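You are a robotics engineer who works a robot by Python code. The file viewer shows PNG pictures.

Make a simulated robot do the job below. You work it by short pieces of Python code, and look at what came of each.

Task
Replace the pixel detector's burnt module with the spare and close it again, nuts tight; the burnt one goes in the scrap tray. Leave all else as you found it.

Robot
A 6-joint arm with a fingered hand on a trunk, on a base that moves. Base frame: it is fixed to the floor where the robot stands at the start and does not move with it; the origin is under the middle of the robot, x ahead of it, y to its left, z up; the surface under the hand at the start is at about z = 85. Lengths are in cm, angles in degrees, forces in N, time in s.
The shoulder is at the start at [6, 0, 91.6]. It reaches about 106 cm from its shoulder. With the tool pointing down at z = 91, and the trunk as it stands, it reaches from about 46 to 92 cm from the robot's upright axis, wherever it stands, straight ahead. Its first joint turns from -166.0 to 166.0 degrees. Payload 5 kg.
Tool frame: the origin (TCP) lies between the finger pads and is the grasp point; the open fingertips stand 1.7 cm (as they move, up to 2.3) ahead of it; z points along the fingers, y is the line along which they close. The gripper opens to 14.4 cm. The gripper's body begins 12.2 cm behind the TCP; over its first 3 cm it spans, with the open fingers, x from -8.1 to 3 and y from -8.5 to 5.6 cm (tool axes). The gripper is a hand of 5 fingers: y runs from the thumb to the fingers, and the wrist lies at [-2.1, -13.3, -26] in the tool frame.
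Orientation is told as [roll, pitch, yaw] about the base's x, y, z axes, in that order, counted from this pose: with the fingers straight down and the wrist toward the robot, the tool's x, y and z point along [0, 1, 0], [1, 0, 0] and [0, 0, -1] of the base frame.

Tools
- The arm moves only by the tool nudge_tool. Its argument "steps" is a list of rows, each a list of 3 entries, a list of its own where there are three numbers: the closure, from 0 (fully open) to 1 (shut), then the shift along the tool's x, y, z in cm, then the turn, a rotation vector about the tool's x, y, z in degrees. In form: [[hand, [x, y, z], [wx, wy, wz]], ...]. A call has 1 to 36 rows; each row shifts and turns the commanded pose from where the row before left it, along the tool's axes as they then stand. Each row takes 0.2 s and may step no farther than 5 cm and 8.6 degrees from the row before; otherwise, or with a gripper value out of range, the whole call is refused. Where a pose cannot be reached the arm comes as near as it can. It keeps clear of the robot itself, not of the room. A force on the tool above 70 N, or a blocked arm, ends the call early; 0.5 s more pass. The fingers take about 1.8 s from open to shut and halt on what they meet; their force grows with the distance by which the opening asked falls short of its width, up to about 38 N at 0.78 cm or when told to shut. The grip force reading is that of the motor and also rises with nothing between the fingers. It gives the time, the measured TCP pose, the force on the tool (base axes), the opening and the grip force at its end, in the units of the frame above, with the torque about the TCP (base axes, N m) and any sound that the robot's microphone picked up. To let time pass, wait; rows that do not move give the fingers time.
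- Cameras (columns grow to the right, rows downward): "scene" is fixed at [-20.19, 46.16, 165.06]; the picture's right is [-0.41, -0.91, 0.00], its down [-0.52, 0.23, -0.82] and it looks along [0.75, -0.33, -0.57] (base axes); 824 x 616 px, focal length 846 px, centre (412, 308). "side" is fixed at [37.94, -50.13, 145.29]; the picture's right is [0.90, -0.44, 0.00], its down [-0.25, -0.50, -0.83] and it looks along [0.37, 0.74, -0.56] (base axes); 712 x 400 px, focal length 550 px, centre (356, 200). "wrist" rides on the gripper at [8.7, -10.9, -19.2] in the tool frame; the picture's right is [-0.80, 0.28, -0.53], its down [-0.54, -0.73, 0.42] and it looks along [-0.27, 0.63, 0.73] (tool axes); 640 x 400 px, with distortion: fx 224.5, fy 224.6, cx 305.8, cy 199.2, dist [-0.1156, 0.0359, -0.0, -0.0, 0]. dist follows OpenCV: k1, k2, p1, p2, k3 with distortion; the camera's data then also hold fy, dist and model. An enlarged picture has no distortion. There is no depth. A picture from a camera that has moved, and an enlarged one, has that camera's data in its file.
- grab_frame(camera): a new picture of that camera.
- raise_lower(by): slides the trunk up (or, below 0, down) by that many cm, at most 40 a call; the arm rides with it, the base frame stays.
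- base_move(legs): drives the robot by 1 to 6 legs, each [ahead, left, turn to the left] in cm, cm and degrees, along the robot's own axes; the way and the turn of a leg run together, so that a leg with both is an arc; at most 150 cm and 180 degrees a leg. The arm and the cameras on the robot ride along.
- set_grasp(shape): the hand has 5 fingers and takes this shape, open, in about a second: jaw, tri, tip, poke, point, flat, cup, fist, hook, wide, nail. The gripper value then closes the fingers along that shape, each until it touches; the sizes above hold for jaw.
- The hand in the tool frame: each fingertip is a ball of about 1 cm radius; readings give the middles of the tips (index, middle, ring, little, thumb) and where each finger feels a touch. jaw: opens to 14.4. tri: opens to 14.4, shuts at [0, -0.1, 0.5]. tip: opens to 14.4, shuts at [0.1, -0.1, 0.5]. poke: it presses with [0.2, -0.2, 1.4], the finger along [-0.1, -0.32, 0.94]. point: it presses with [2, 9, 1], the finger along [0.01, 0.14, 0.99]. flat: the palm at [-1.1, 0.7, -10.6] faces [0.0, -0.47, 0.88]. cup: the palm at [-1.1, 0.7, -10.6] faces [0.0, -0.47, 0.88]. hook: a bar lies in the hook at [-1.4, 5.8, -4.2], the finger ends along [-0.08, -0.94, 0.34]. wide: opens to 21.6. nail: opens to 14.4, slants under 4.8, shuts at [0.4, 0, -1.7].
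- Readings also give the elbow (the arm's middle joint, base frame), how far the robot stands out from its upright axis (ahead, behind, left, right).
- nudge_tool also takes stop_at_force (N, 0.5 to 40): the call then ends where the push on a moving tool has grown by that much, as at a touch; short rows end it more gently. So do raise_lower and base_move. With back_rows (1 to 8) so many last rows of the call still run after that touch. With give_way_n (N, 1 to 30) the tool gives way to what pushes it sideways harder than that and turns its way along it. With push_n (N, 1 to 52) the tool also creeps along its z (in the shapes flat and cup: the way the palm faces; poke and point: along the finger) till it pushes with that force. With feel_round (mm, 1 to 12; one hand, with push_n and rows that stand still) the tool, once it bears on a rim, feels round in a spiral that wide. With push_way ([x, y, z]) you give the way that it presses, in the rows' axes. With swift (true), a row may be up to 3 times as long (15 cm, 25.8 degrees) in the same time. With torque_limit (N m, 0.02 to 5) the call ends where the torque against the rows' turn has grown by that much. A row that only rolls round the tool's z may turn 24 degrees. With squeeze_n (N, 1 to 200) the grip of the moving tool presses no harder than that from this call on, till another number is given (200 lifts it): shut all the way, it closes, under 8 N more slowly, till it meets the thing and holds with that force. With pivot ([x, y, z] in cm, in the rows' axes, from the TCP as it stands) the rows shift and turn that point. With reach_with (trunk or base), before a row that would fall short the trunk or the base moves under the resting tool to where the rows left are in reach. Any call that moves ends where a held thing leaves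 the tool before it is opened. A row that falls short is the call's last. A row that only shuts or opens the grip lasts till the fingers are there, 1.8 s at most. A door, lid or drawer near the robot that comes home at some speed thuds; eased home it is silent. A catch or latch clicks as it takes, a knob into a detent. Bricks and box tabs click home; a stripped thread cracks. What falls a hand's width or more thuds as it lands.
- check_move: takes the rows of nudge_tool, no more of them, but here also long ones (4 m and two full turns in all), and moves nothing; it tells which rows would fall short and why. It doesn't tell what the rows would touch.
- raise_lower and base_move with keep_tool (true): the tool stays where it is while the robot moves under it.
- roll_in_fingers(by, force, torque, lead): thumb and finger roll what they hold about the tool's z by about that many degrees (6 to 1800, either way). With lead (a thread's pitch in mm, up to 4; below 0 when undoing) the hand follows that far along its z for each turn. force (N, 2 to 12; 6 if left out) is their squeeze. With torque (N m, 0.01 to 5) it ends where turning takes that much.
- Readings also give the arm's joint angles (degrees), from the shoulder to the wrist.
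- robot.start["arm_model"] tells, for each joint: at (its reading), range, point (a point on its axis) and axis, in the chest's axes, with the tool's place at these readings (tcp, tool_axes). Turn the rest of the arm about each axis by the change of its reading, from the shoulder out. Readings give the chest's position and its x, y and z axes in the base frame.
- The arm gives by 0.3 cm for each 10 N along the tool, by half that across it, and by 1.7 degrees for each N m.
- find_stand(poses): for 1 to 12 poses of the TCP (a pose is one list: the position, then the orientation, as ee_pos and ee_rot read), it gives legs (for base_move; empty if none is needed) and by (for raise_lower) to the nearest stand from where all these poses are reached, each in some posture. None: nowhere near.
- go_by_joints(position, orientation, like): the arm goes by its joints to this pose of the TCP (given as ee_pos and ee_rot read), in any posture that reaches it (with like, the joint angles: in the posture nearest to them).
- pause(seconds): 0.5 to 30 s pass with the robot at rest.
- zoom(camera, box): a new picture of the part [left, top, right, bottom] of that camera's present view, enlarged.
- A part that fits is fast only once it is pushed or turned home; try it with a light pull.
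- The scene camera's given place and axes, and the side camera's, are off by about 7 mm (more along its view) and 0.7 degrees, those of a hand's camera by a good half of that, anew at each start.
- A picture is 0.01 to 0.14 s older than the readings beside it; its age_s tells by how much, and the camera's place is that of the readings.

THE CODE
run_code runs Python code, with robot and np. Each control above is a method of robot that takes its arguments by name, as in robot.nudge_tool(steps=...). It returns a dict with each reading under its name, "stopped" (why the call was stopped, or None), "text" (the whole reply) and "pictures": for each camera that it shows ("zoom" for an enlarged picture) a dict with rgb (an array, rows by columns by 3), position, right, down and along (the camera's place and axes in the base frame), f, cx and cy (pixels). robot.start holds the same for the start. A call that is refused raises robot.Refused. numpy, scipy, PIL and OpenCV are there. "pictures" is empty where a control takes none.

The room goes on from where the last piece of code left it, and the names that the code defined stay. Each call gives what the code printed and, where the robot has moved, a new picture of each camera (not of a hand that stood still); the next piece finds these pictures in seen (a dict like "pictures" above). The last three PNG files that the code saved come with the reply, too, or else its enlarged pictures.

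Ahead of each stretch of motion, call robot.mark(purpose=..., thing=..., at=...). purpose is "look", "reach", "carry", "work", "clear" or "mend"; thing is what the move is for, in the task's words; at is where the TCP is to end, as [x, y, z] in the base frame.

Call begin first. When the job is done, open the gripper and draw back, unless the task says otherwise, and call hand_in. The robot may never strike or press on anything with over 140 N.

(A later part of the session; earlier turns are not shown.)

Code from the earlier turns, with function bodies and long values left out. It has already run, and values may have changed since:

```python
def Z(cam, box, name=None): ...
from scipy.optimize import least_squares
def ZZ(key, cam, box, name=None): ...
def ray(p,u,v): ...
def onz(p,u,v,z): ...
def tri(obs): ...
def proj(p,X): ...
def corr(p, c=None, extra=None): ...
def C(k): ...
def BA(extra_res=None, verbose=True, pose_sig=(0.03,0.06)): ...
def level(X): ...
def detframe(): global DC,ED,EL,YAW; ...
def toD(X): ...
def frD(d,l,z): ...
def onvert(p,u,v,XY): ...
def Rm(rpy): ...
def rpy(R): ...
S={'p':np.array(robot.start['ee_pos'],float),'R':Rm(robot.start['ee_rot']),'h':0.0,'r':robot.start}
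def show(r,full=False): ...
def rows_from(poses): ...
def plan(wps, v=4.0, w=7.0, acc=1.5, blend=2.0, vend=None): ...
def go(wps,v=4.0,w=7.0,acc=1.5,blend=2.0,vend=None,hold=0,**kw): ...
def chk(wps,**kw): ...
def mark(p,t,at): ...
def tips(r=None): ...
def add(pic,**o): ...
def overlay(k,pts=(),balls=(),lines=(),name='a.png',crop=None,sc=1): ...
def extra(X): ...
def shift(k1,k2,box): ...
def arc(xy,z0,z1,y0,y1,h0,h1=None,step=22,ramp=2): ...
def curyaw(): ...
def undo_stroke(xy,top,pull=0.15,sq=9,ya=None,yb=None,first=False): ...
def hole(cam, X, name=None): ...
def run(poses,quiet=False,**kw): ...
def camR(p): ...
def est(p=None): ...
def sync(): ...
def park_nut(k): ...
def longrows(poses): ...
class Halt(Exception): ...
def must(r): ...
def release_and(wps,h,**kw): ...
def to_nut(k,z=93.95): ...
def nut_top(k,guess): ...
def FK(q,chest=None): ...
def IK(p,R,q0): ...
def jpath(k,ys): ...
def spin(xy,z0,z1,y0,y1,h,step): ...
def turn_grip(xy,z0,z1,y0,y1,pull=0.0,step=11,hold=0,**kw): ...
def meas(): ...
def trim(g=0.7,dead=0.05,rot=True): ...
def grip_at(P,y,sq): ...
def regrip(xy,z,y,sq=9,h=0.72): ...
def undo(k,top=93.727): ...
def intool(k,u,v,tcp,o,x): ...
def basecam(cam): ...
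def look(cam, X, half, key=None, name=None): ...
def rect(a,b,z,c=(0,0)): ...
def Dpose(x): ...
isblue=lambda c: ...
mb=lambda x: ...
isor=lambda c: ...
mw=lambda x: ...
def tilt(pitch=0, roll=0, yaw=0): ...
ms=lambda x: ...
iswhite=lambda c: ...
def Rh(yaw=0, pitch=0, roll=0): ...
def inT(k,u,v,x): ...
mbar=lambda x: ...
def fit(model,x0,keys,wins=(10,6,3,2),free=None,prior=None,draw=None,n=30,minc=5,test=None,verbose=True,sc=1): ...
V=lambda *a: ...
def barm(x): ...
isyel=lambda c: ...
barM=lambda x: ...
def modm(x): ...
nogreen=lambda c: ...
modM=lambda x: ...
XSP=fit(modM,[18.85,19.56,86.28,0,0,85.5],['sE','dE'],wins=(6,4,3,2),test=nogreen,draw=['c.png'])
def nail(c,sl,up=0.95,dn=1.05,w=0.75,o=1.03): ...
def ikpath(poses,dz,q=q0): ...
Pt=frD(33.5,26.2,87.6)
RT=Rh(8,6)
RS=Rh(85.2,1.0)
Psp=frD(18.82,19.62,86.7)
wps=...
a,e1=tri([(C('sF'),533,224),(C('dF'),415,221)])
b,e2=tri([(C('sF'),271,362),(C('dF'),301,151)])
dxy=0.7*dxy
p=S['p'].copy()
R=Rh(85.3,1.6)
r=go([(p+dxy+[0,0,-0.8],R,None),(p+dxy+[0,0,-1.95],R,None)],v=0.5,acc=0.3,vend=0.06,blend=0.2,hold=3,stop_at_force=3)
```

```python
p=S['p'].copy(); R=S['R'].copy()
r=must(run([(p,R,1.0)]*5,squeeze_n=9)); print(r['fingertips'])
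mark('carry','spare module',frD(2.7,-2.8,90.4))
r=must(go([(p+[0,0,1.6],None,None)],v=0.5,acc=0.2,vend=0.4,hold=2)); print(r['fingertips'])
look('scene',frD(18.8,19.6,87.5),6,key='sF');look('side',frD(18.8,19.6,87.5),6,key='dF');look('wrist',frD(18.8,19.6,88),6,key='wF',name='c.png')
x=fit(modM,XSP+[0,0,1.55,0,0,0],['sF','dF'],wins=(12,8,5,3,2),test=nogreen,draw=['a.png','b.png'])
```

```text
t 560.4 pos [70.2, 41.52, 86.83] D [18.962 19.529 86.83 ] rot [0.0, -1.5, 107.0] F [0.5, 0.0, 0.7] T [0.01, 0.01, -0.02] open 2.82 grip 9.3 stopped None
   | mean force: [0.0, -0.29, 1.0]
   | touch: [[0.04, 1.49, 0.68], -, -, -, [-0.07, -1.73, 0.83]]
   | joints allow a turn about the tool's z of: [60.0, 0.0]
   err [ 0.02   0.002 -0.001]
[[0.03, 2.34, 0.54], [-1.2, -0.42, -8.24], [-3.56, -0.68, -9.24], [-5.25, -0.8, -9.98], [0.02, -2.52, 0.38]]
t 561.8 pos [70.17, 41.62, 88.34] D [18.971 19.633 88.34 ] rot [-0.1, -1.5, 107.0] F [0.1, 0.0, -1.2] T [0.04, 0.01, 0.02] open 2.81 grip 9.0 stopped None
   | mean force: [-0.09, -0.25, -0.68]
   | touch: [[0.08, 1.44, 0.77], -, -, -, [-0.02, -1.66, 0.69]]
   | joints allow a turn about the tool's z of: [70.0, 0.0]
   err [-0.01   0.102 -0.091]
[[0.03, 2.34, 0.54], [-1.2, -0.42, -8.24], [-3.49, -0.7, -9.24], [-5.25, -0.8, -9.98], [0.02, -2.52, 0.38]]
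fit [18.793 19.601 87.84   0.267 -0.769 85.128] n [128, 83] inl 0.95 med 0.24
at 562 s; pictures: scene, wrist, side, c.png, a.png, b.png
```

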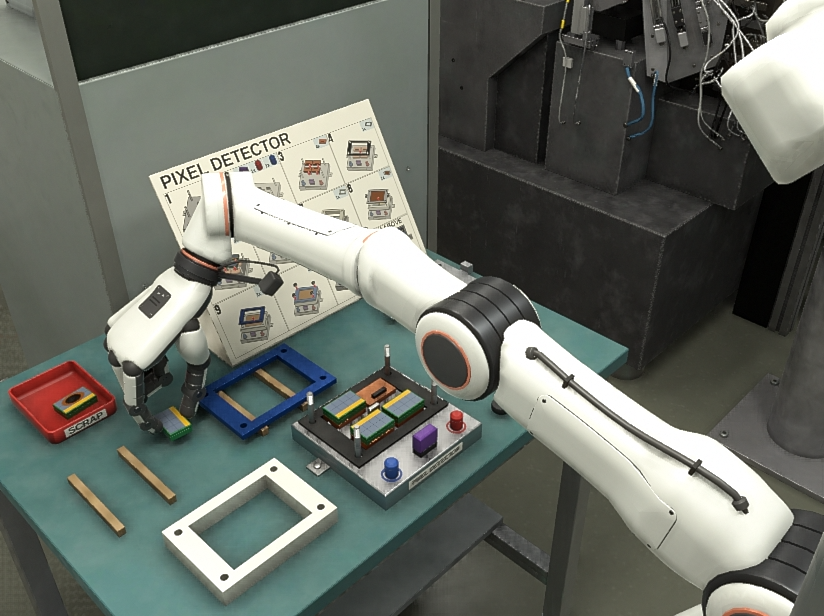

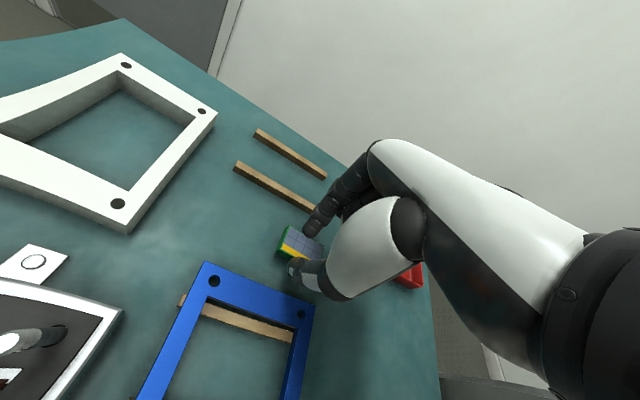

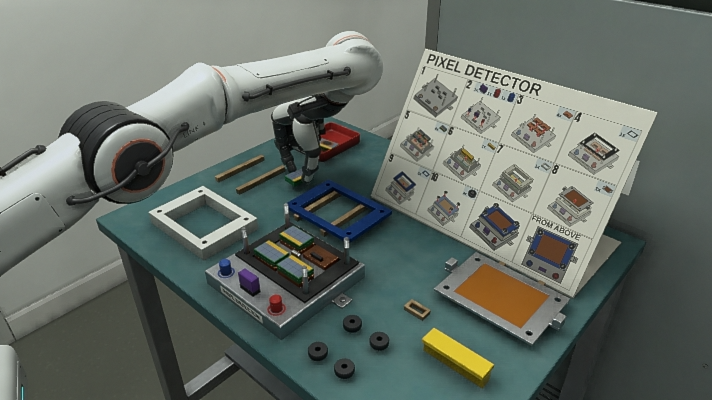

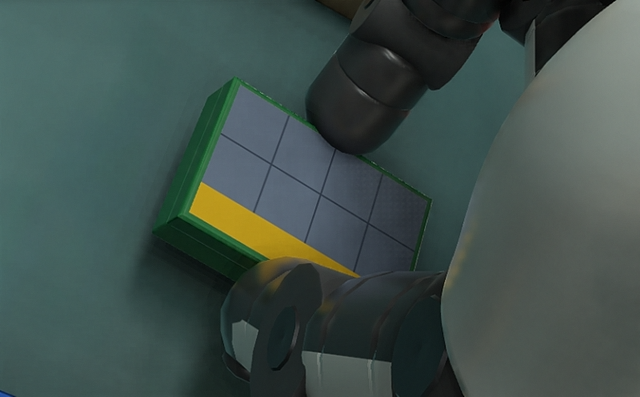

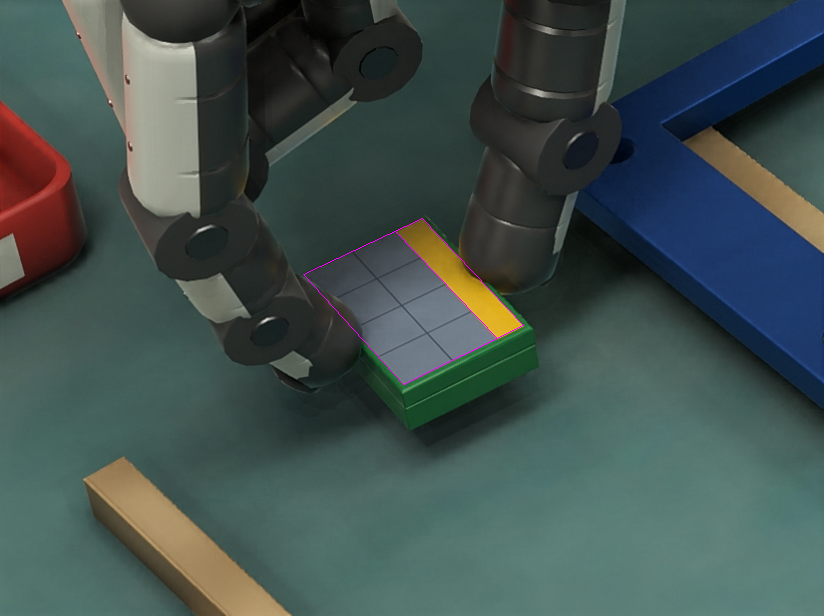

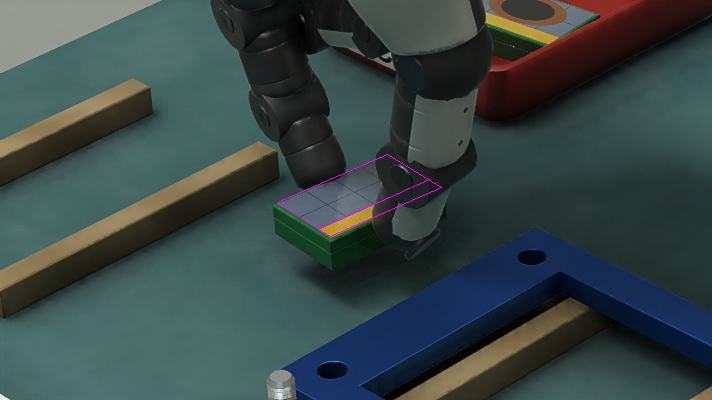

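```python
def held(x):
    # pose of the held part in the tool's axes
    t,Rr=Dpose(x); return S['R'].T@(t-S['p']), S['R'].T@Rr
def tool_for(xt,hp):
    t,Rr=Dpose(xt); R=Rr@hp[1].T; return t-R@hp[0],R
xx=x.copy(); xx[3:5]=0; hp=held(xx); print(hp[0])
Ph,Rhh=tool_for([2.7,-2.79,91.6,0,0,0.2],hp); print(toD(Ph),rpy(Rhh))
p=S['p'].copy()
wps=[(p+[0,0,2.5],Rh(80,1.6),None),(frD(13,12,99),Rh(45,1.6),None),(Ph+[0,0,15.5],Rhh,None)]
chk(wps,v=3.0,w=7)
r=must(go(wps,v=3.0,w=7,acc=0.7,vend=0.6,blend=2.0,hold=0))
r=must(robot.raise_lower(by=-14)); show(r); S['p']=S['p']+[0,0,-14]; print(trim())
r=must(go([(Ph,Rhh,None)],v=0.8,acc=0.4,vend=0.3,hold=2)); print(r['fingertips'])
def seemod(x0,draw=True,wins=(12,8,5,3,2)):
    look('scene',frD(2.2,-2.8,90.3),6,key='sF');look('side',frD(2.2,-2.8,90.3),6,key='dF');look('wrist',frD(2.2,-2.8,90.3),6,key='wF',name='c.png')
    return fit(modM,x0,['sF','dF'],wins=wins,test=nogreen,draw=['a.png','b.png'] if draw else None)
x=seemod([2.7,-2.79,91.6,0,0,0.2])
```

```text
[0.153 0.04  0.592]
[ 2.647 -2.944 92.191] [ 0.009 -1.39  21.988]
15 rows: every row is in reach
fingertips at the last pose, as now bent (base frame): [[65.4, 15.4, 107.2], [63.2, 13.1, 115.9], [63.7, 10.9, 116.9], [64.3, 9.2, 117.6], [61.0, 13.6, 107.2]]
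t 565.7 pos [63.29, 14.45, 107.63] D [  2.551  -3.082 107.63 ] rot [0.2, -1.2, 22.0] F [-0.4, 0.1, -0.5] T [-0.02, -0.01, -0.02] open 2.97 grip 8.6 stopped None
   | touch: [[0.16, 1.55, 0.83], -, -, -, [0.0, -1.64, 0.71]]
   | joints allow a turn about the tool's z of: [140.0, -100.0]
   err [-0.038 -0.163 -0.061]
t 567.9 pos [63.36, 14.44, 93.62] D [ 2.613 -3.117 93.62 ] rot [0.2, -1.1, 22.0] F [0.5, -0.1, -0.2] T [-0.03, 0.02, 0.01] open 2.72 grip 9.5 stopped None
   | touch: [[-0.01, 1.58, 0.83], -, -, -, [0.08, -1.64, 0.74]]
(array([ 0.03, -0.24, -0.07]), array([0.1 , 0.33, 0.1 ]))
t 569.2 pos [63.54, 14.46, 92.17] D [ 2.787 -3.165 92.17 ] rot [0.1, -1.2, 22.0] F [0.8, -0.5, -0.2] T [-0.02, -0.01, -0.01] open 2.72 grip 8.9 stopped None
   | mean force: [0.07, -0.14, -0.98]
   | touch: [[0.04, 1.58, 0.84], -, -, -, [0.06, -1.6, 0.75]]
   | joints allow a turn about the tool's z of: [140.0, -100.0]
   err [ 0.212 -0.153 -0.021]
[[-0.03, 2.27, 0.56], [-1.2, -0.42, -8.24], [-3.67, -0.62, -9.35], [-5.25, -0.8, -9.98], [0.02, -2.52, 0.38]]
fit [ 2.698 -3.012 91.502  0.587  0.85  -0.177] n [94, 92] inl 0.91 med 0.24
at 569 s; pictures: scene, wrist, side, c.png, a.png, b.png
```

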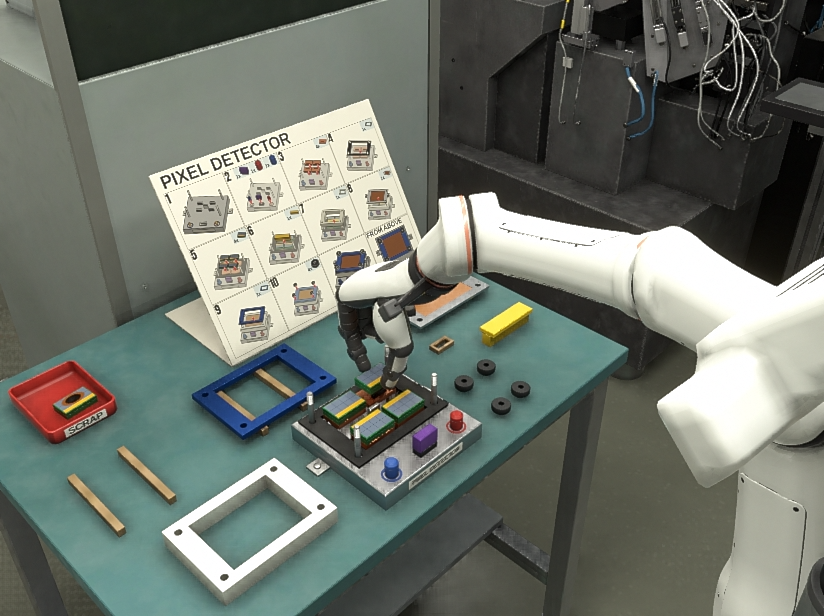

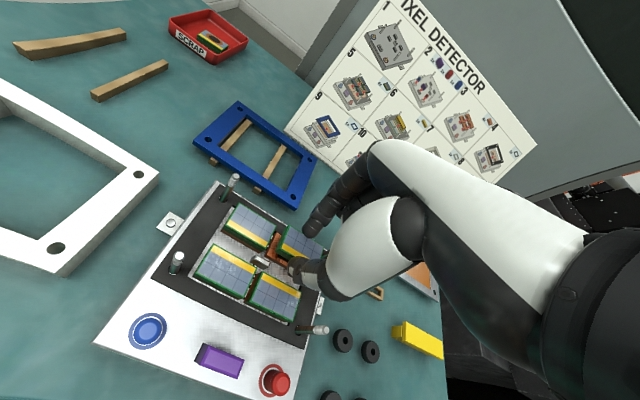

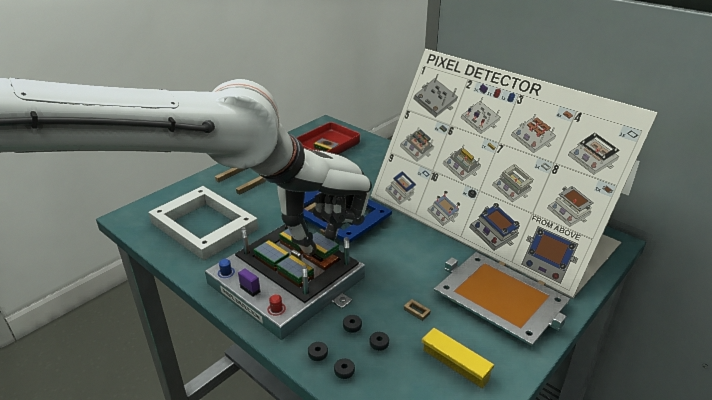

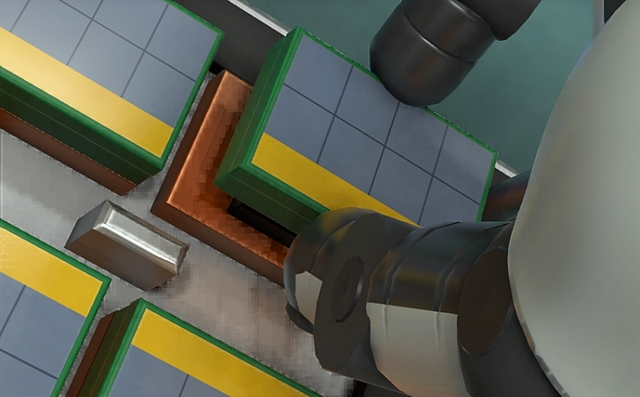

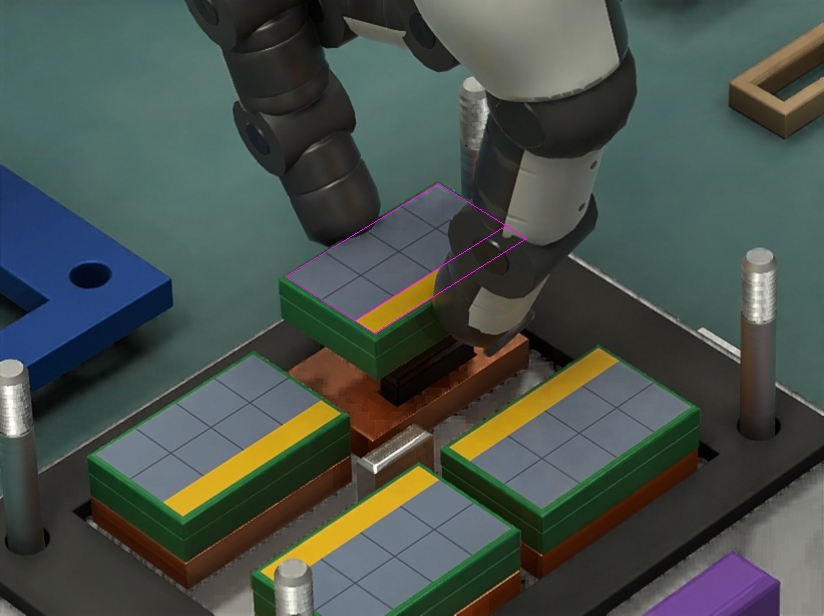

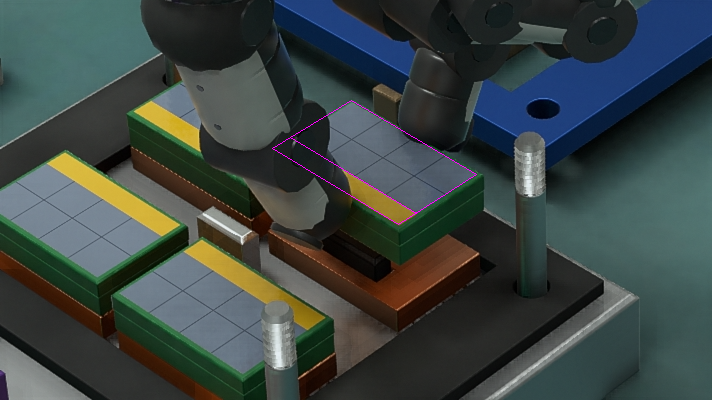

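```python
XT=np.array([2.705,-2.785,89.89,0.45,-0.2,0.3])
def step_to(x,xt):
    hp=held(x); return tool_for(xt,hp)
Ph,Rhh=step_to(x,XT+[0,0,0.8,0,0,0])
r=must(go([(Ph+[0,0,0.4],Rhh,None),(Ph,Rhh,None)],v=0.4,acc=0.3,vend=0.3,blend=0.1,hold=1,stop_at_force=4))
x=seemod(XT+[0,0,0.8,0,0,0],wins=(8,5,3,2))
```

```text
t 570.4 pos [63.16, 14.72, 91.39] D [ 2.53  -2.783 91.39 ] rot [0.1, -2.3, 22.0] F [-0.4, 0.2, -0.4] T [-0.01, 0.03, 0.02] open 2.79 grip 9.0 stopped None
   | touch: [[-0.02, 1.52, 0.95], -, -, -, [-0.03, -1.68, 0.68]]
   | joints allow a turn about the tool's z of: [0.0, -100.0]
   err [-0.078 -0.103  0.012]
fit [ 2.626 -2.812 90.735  0.34   0.841  0.757] n [97, 94] inl 0.90 med 0.23
at 570 s; pictures: scene, wrist, side, c.png, a.png, b.png
```

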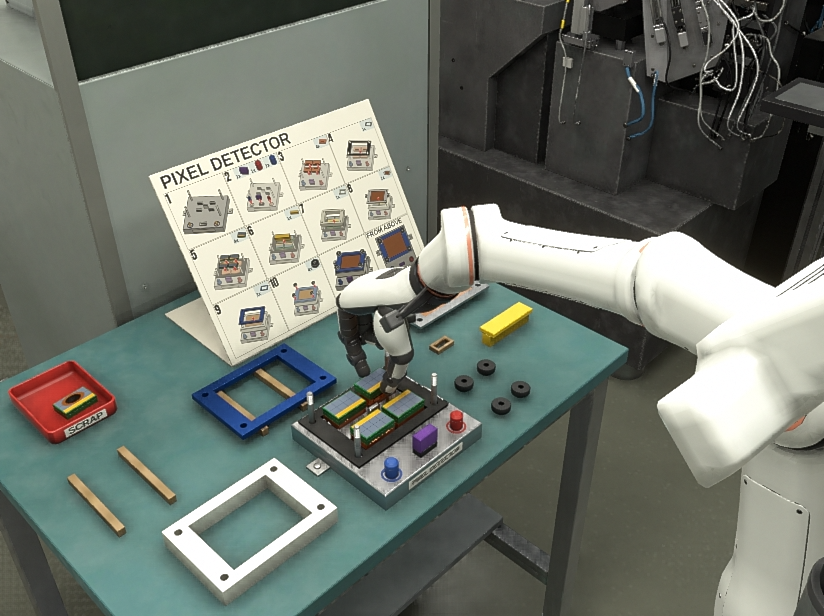

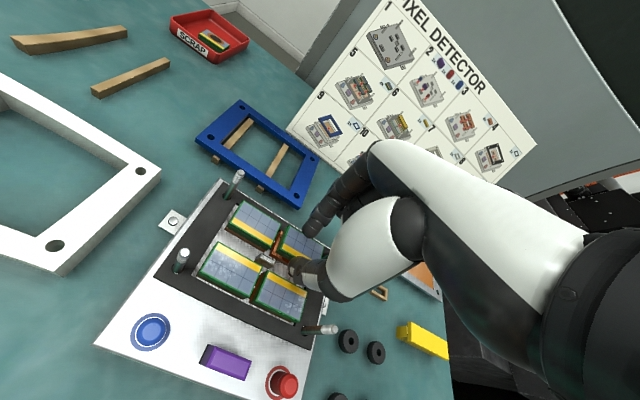

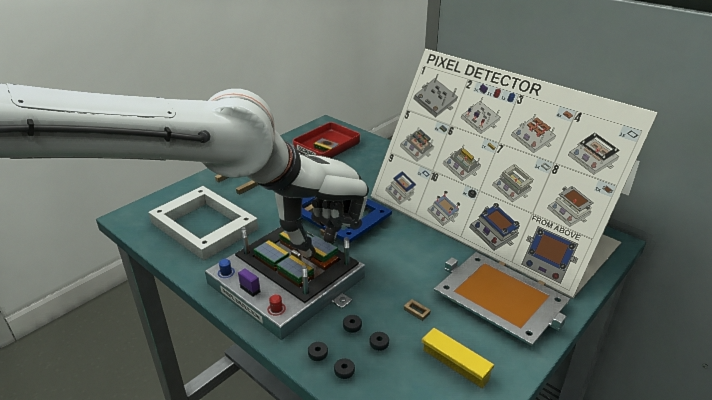

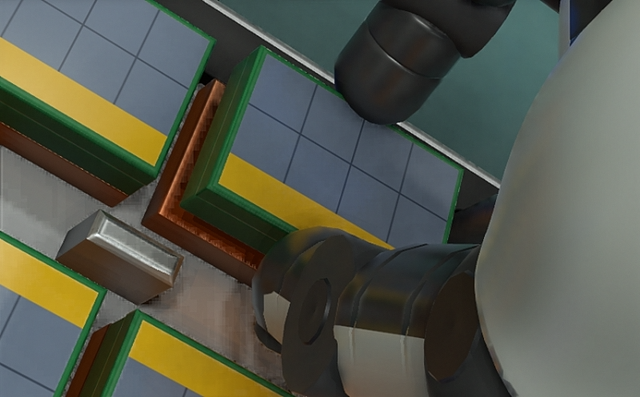

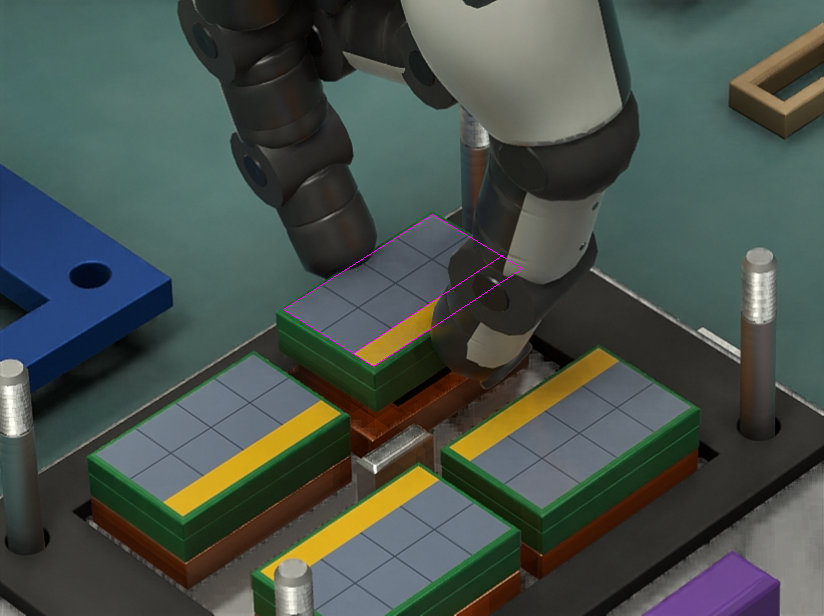

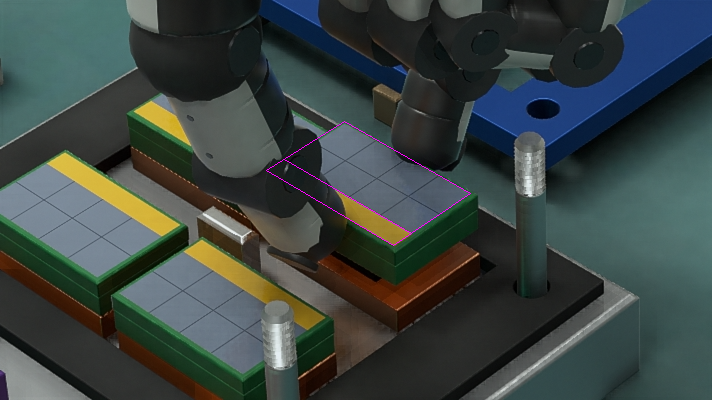

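```python
mark('work','spare module',S['p']+[0,0,-0.9])
p=S['p'].copy(); dxy=0.11*ED+0.025*EL
r=go([(p+dxy+[0,0,-0.12],None,None),(p+dxy+[0,0,-0.92],None,None)],v=0.18,acc=0.15,vend=0.15,blend=0.05,hold=2,stop_at_force=6)
x=seemod(XT+[0,0,0.05,0,0,0],wins=(12,8,5,3,2))
```

```text
t 572.3 pos [63.49, 14.93, 90.97] D [ 2.914 -2.709 90.97 ] rot [0.0, -2.8, 22.6] F [-0.4, 0.6, 2.0] T [0.0, 0.0, 0.01] open 2.76 grip 9.1 stopped stopped in row 7: the force on the tool changed by as much as was asked; the commanded pose now lies on the row's line, as far along as the tool got
   | touch: [[-0.5, 1.8, 1.51], -, -, -, [-0.04, -1.08, 0.53]]
   | joints allow a turn about the tool's z of: [0.0, -100.0]
   | stopped in row 7: the force on the tool changed by as much as was asked; the commanded pose now lies on the row's line, as far along as the tool got
   err [0.159 0.043 0.512]
fit [ 2.636 -2.875 90.295  1.1    6.201 12.723] n [32, 25] inl 0.63 med 0.66
at 572 s; pictures: scene, wrist, side, c.png, a.png, b.png
```

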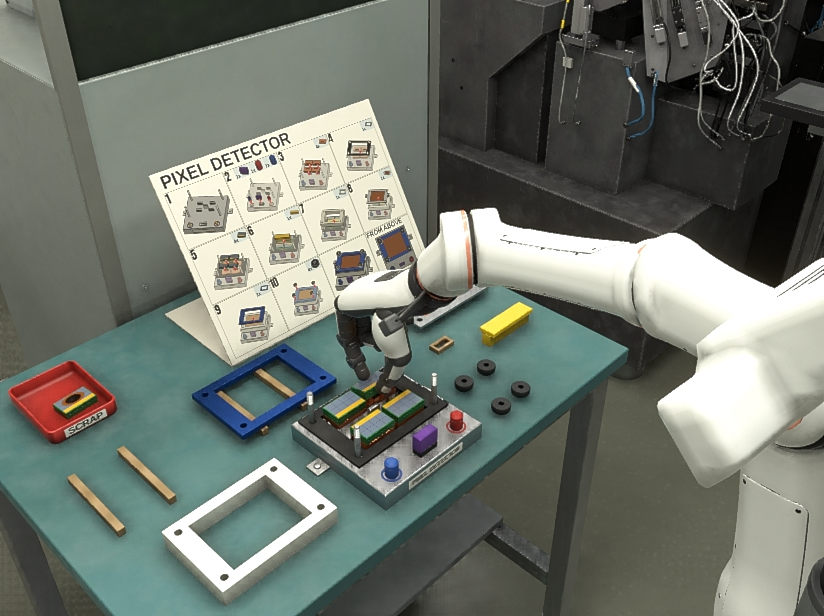

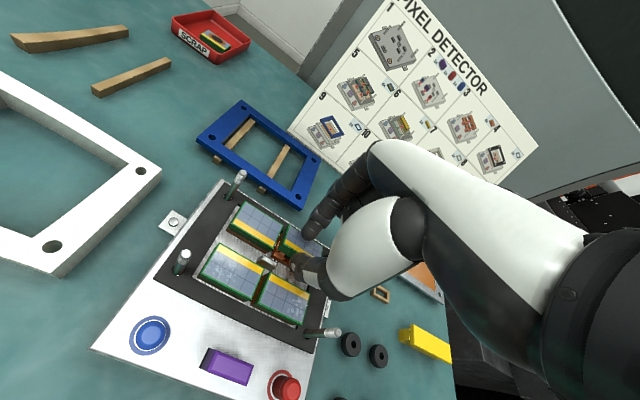

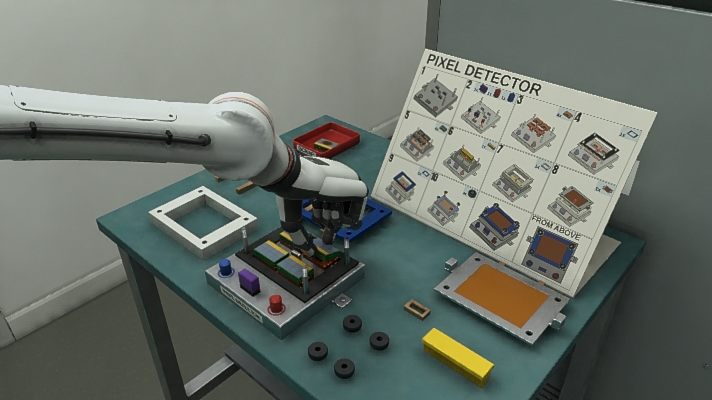

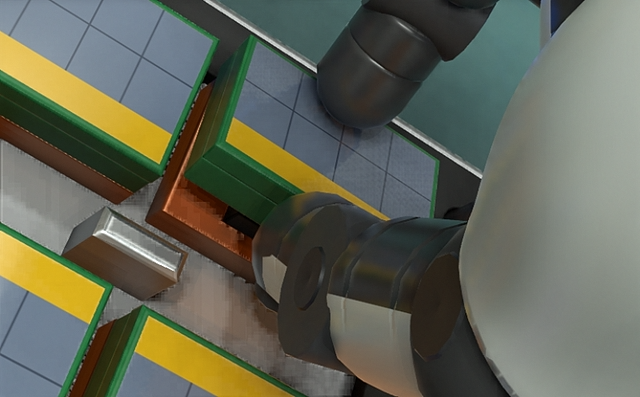

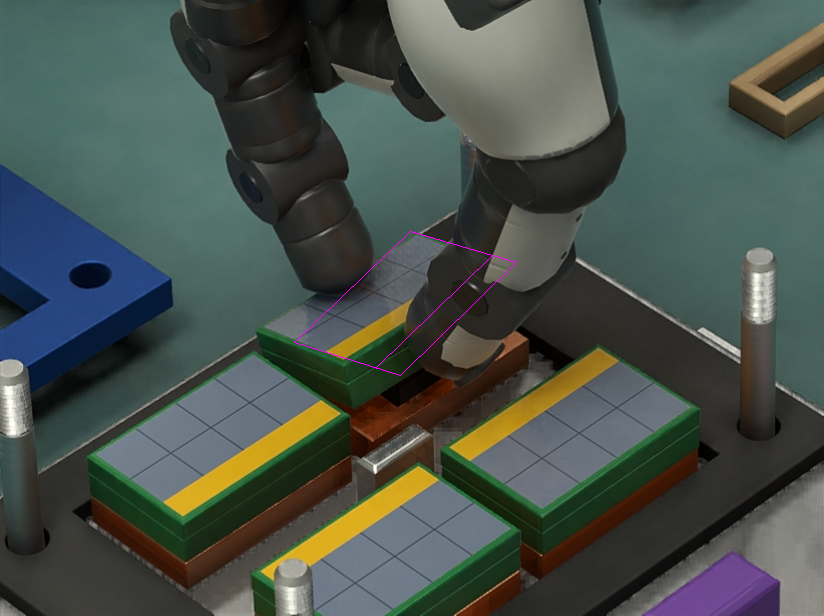

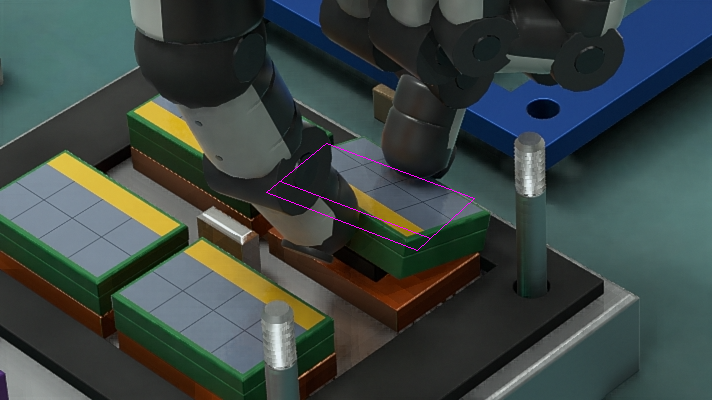

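```python
print(S['r']['fingertips'],[toD(t) for t in tips()[[0,4]]])
def modpts(x):
    t,Rr=Dpose(x); return {k:Rr@V(*v)+t for k,v in dict(BL=(1.58,2.48,0),FL=(-1.58,2.48,0),FR=(-1.58,-2.48,0),BR=(1.58,-2.48,0),FLb=(-1.6,2.5,-1.28),FRb=(-1.6,-2.5,-1.28),BRb=(1.6,-2.5,-1.28),BLb=(1.6,2.5,-1.28)).items()}
ob=[('sF','BL',257,329),('sF','FL',346,365),('sF','FLb',353,409),('dF','FR',409,241),('dF','BR',489,214),('dF','FRb',402,279),('dF','BRb',484,251)]
s=least_squares(lambda x:np.concatenate([proj(C(k),modpts(x)[n])-[u,v] for k,n,u,v in ob]),[3.2,-2.7,90.3,0,15,0]); print(s.x,np.round(s.fun,1))
x=fit(modM,s.x,['sF','dF'],wins=(4,3,2),test=nogreen,draw=['a.png','b.png'])
for k,v in modpts(x).items(): print(k,toD(v))
look('side',frD(2.2,-2.8,89.5),4,key='dG',name='c.png')
```

```text
[[0.12, 1.92, 0.45], [-1.2, -0.42, -8.24], [-3.67, -0.62, -9.35], [-5.25, -0.8, -9.98], [-0.01, -2.01, 0.35]] [array([ 4.852, -2.557, 90.614]), array([ 0.924, -2.752, 90.522])]
[ 3.324 -2.724 90.169  0.404 15.502 -0.879] [-1.3 -0.3 -2.  -2.9  2.9  2.9 -0.3 -1.4  1.8 -3.  -1.2  3.5 -0.4  1.6]
fit [ 3.294 -2.727 90.205 -0.4   15.248 -2.291] n [84, 86] inl 0.94 med 0.25
BL [ 4.912 -0.31  89.772]
FL [ 1.865 -0.188 90.603]
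FR [ 1.676 -5.144 90.637]
BR [ 4.723 -5.266 89.806]
FLb [ 1.51  -0.162 89.374]
FRb [ 1.32  -5.159 89.407]
BRb [ 4.404 -5.282 88.566]
BLb [ 4.595 -0.286 88.532]
at 572 s; pictures: a.png, b.png, c.png
```

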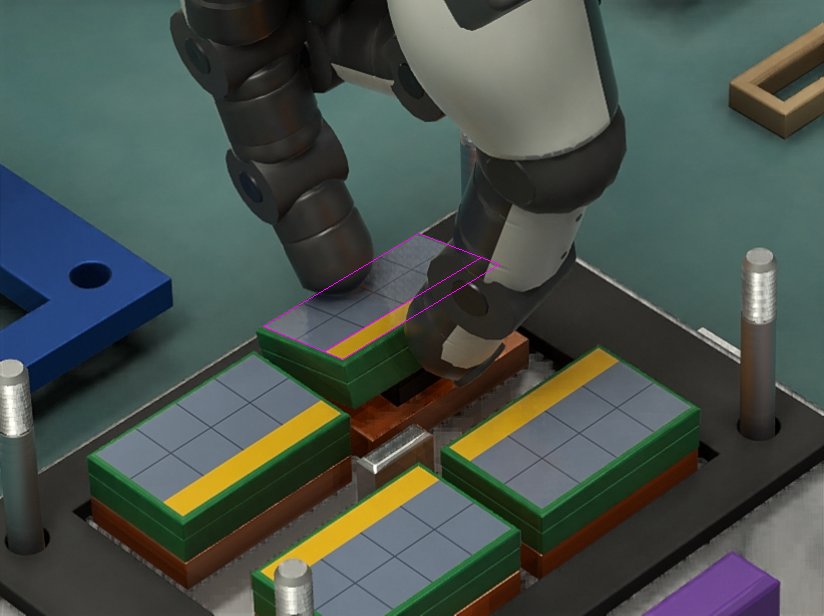

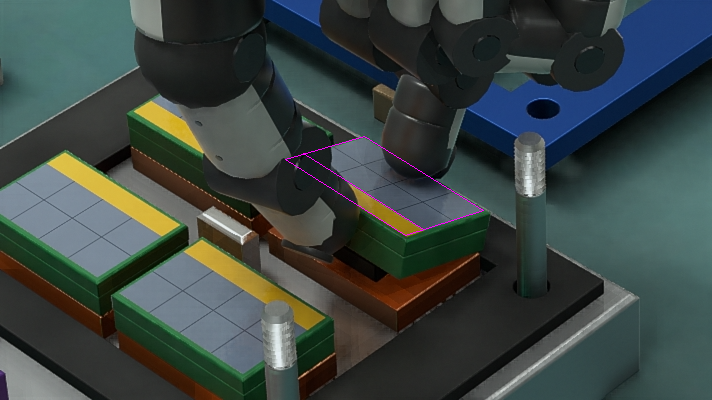

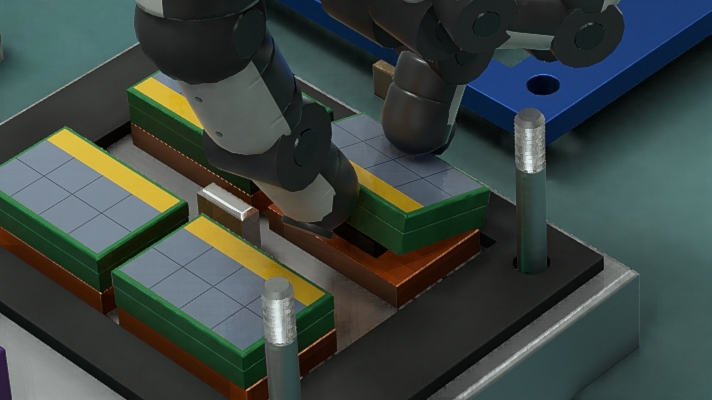

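```python
mark('mend','spare module',frD(3.1,-2.75,90.9))
p=S['p'].copy(); R=S['R'].copy()
ps=[(p+[0,0,0.1]+0.1*ED,R,0.715),(p+[0,0,0.3]+0.3*ED,R,0.715),(p+[0,0,0.3]+0.3*ED,R,0.715)]
r=must(run(ps+[ps[-1]])); print(r['fingertips'],[toD(t) for t in tips()[[0,4]]])
x=seemod(x,wins=(10,6,4,3,2))
for k,v in modpts(x).items(): print(k,toD(v))
```

```text
t 573.6 pos [63.61, 14.85, 91.24] D [ 2.996 -2.828 91.24 ] rot [0.0, -2.6, 22.5] F [-0.7, -0.1, 0.5] T [-0.04, -0.03, -0.01] open 4.01 grip 0.0 stopped None
   | mean force: [0.18, -0.03, -0.16]
   | joints allow a turn about the tool's z of: [0.0, -100.0]
   err [-0.107 -0.134 -0.033]
[[0.04, 3.05, 0.54], [-1.22, -0.6, -7.48], [-3.59, -1.0, -8.29], [-5.24, -1.1, -9.19], [0.04, -3.14, 0.34]] [array([ 6.067, -2.742, 90.839]), array([-0.125, -2.834, 90.758])]
fit [ 3.574 -2.708 90.135 -0.122 15.383 -0.831] n [128, 136] inl 0.98 med 0.30
BL [ 5.132 -0.251 89.711]
FL [ 2.086 -0.207 90.549]
FR [ 2.017 -5.166 90.559]
BR [ 5.063 -5.21  89.721]
FLb [ 1.727 -0.184 89.32 ]
FRb [ 1.658 -5.184 89.33 ]
BRb [ 4.743 -5.228 88.481]
BLb [ 4.812 -0.229 88.471]
at 574 s; pictures: scene, wrist, side, c.png, a.png, b.png
```

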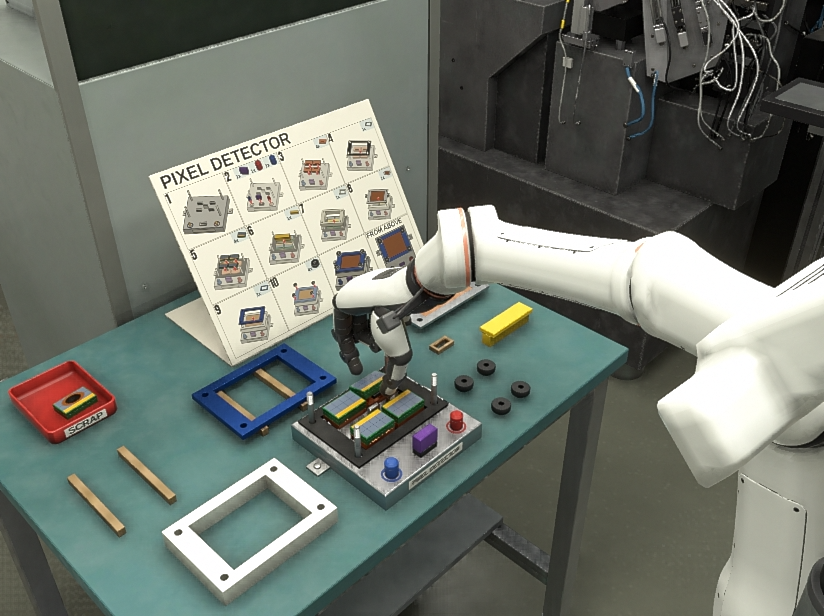

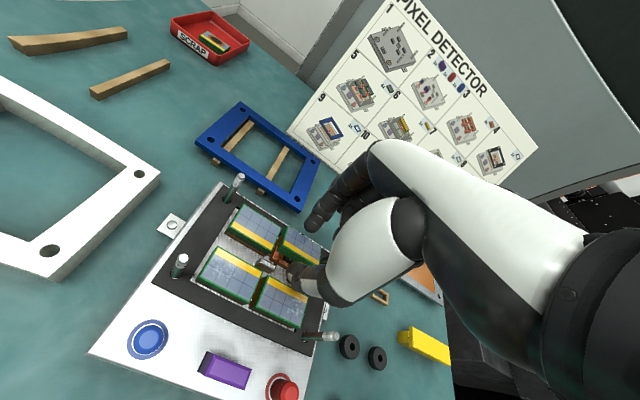

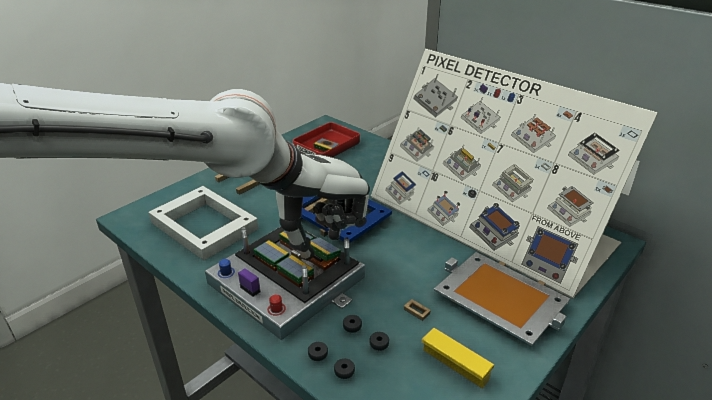

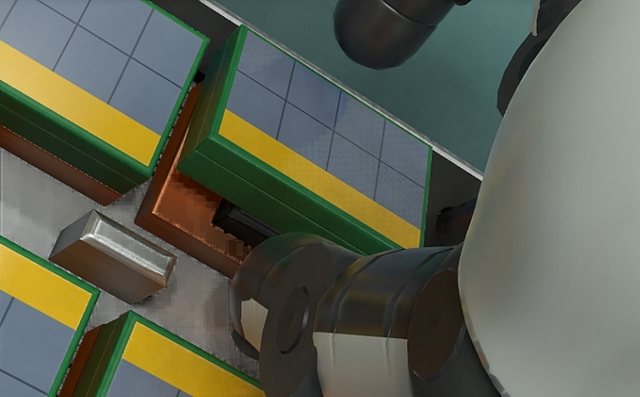

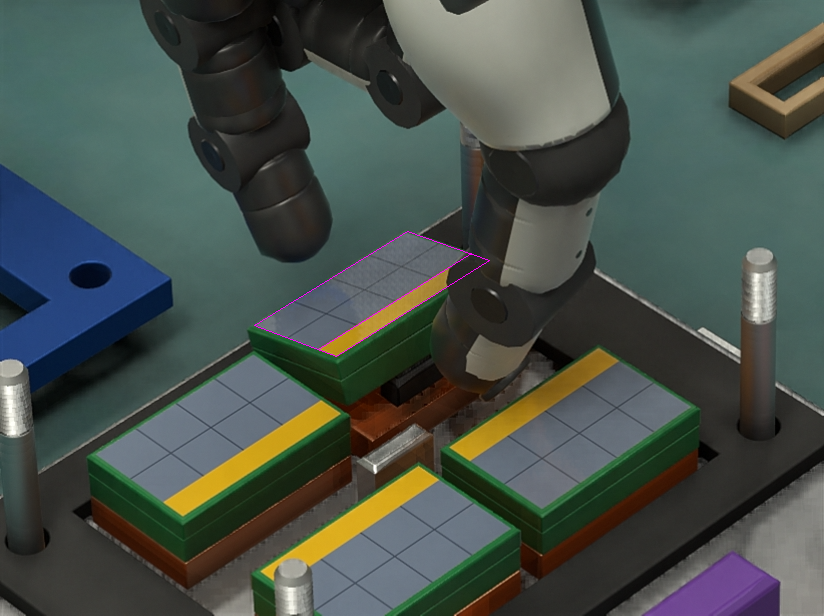

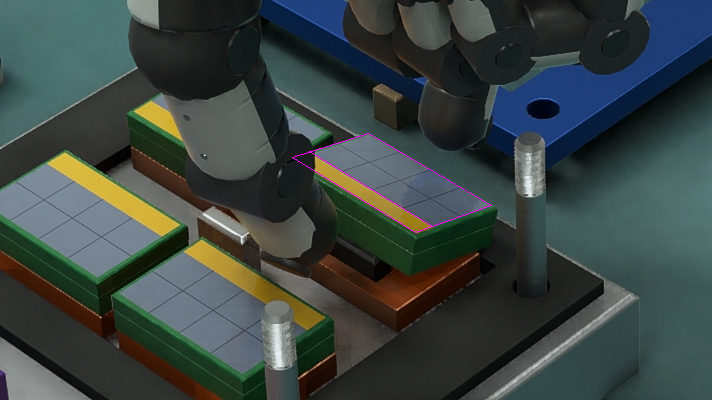

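```python
print(trim())
RP=Rh(0.3,-13)
def tcp_for_index(d,l,z,yi): return frD(d,l,z)-RP@V(0.04,yi,0.55)
PA=tcp_for_index(6.7,-2.72,89.75,3.05)
p=S['p'].copy()
r=must(go([(p+0.35*ED+[0,0,0.15],Rh(0.5,-1),None),(PA,RP,None)],v=2.0,w=4,acc=1.0,vend=0.4,blend=0.3,stop_at_force=3))
PB=tcp_for_index(6.35,-2.72,89.68,2.72)
r=must(run([(PB,RP,0.76)]*3,stop_at_force=3)); print(r['fingertips'],[toD(t) for t in tips()[[0,4]]])
x=seemod(x,wins=(6,4,3,2))
T=tips()
```

```text
(array([-0.14, -0.05, -0.07]), array([-0.04,  0.15, -0.06]))
t 575.6 pos [64.39, 15.25, 91.0] D [ 3.869 -2.744 91.   ] rot [0.2, 12.9, 21.9] F [0.2, 0.5, 0.3] T [-0.02, 0.0, 0.02] open 4.06 grip 0.1 stopped None
   | joints allow a turn about the tool's z of: [110.0, -90.0]
   err [0.004 0.035 0.028]
t 576.7 pos [64.48, 15.38, 90.81] D [ 4.    -2.656 90.81 ] rot [0.2, 12.9, 21.9] F [0.3, 0.5, 0.3] T [0.02, -0.01, 0.01] open 3.27 grip 0.1 stopped None
   | mean force: [-0.22, -0.26, -0.14]
   | joints allow a turn about the tool's z of: [110.0, -90.0]
   err [ 0.121  0.174 -0.018]
[[0.06, 2.48, 0.55], [-1.22, -0.63, -6.85], [-3.48, -0.98, -8.02], [-5.22, -1.08, -8.93], [0.05, -2.59, 0.4]] [array([ 6.295, -2.584, 89.72 ]), array([ 1.386, -2.616, 90.998])]
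fit [ 3.846 -2.703 90.054 -0.156 15.418 -1.21 ] n [80, 82] inl 0.96 med 0.22
at 577 s; pictures: scene, wrist, side, c.png, a.png, b.png
```

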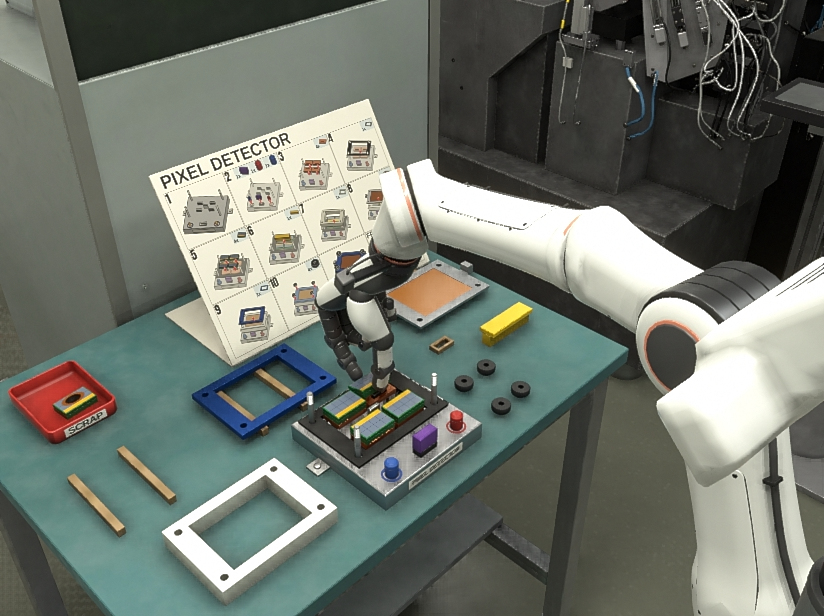

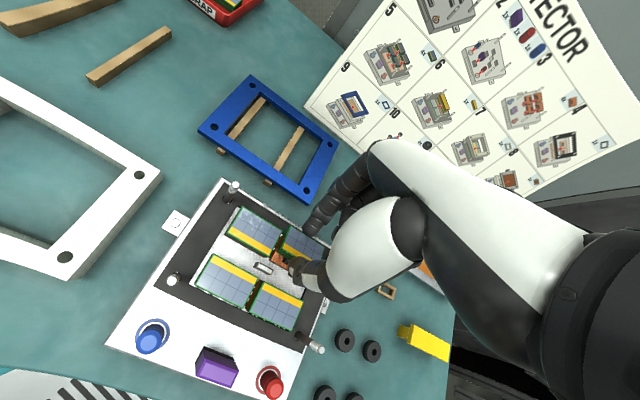

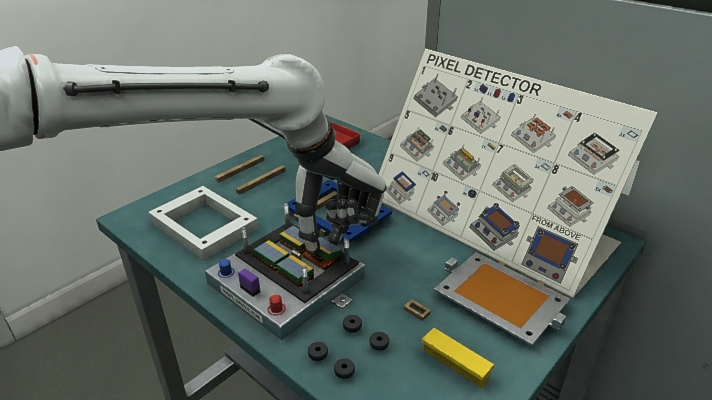

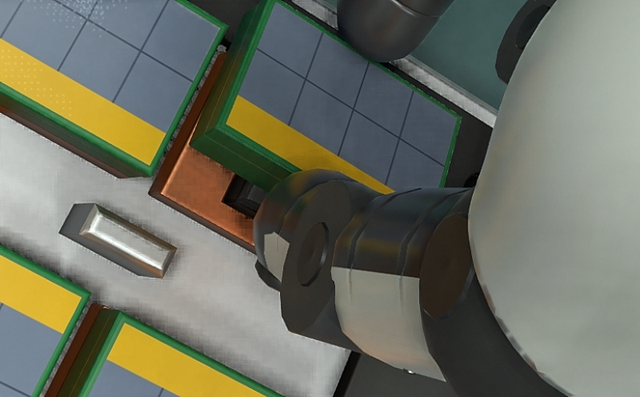

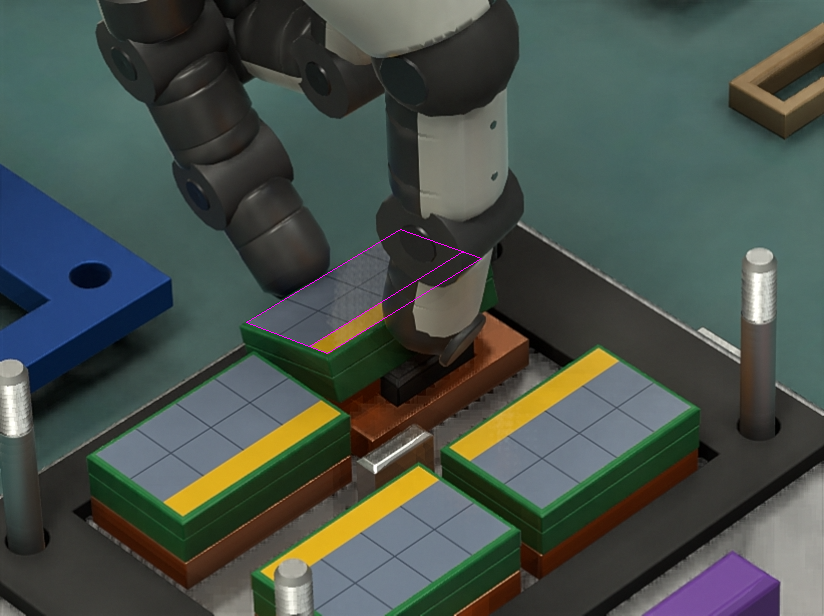

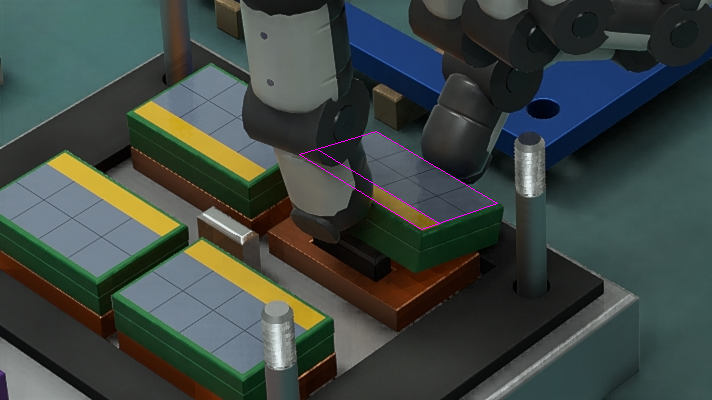

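```python
import inspect
print(S['p'], toD(S['p']), S['h'])
```

```text
[64.359 15.206 90.828] [ 3.824 -2.773 90.828] 0.76
at 577 s; pictures: none, as the robot has not moved
```

```python
x=seemod(x)
print({k:np.round(toD(v),2) for k,v in modpts(x).items()})
print([np.round(toD(t),2) for t in tips()])
print(S['r']['text'])
```

```text
fit [ 3.846 -2.701 90.054 -0.118 15.431 -1.199] n [80, 83] inl 0.97 med 0.21
{'BL': array([ 5.42, -0.25, 89.63]), 'FL': array([ 2.37, -0.19, 90.47]), 'FR': array([ 2.27, -5.15, 90.48]), 'BR': array([ 5.32, -5.21, 89.64]), 'FLb': array([ 2.01, -0.17, 89.24]), 'FRb': array([ 1.91, -5.16, 89.25]), 'BRb': array([ 5.  , -5.23, 88.4 ]), 'BLb': array([ 5.1 , -0.23, 88.39])}
[array([ 6.29, -2.58, 89.72]), array([ 4.92, -3.9 , 97.62]), array([ 4.85, -6.16, 98.83]), array([ 4.96, -7.9 , 99.74]), array([ 1.39, -2.62, 91.  ])]
clock: 576.7
ee_pos: [64.48, 15.38, 90.81]
ee_rot: [0.2, 12.9, 21.9]
force: [0.3, 0.5, 0.3]
mean force: [-0.22, -0.26, -0.14]
torque: [0.02, -0.01, 0.01]
opening: 3.27
grip_force: 0.1
shape: tip
fingertips: [[0.06, 2.48, 0.55], [-1.22, -0.63, -6.85], [-3.48, -0.98, -8.02], [-5.22, -1.08, -8.93], [0.05, -2.59, 0.4]]
joint angles: [-11.4, 14.5, 0.0, 88.8, -11.2, 62.0, -29.5]
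elbow: [18.5, 2.38, 124.89]
joints allow a turn about the tool's z of: [110.0, -90.0]
trunk travel left (down, up): [-32.5, 26.5]
robot x, y, heading: [0.21, 0.1, -0.0]
stands out: [73.8, 31.9, 31.9, 31.9]
chest position: [0.13, -0.01, 91.66]
chest axes: [[1.0, 0.0, -0.0011], [0.0, 1.0, -0.0008], [0.0011, 0.0008, 1.0]]
at 577 s; pictures: c.png, a.png, b.png
```

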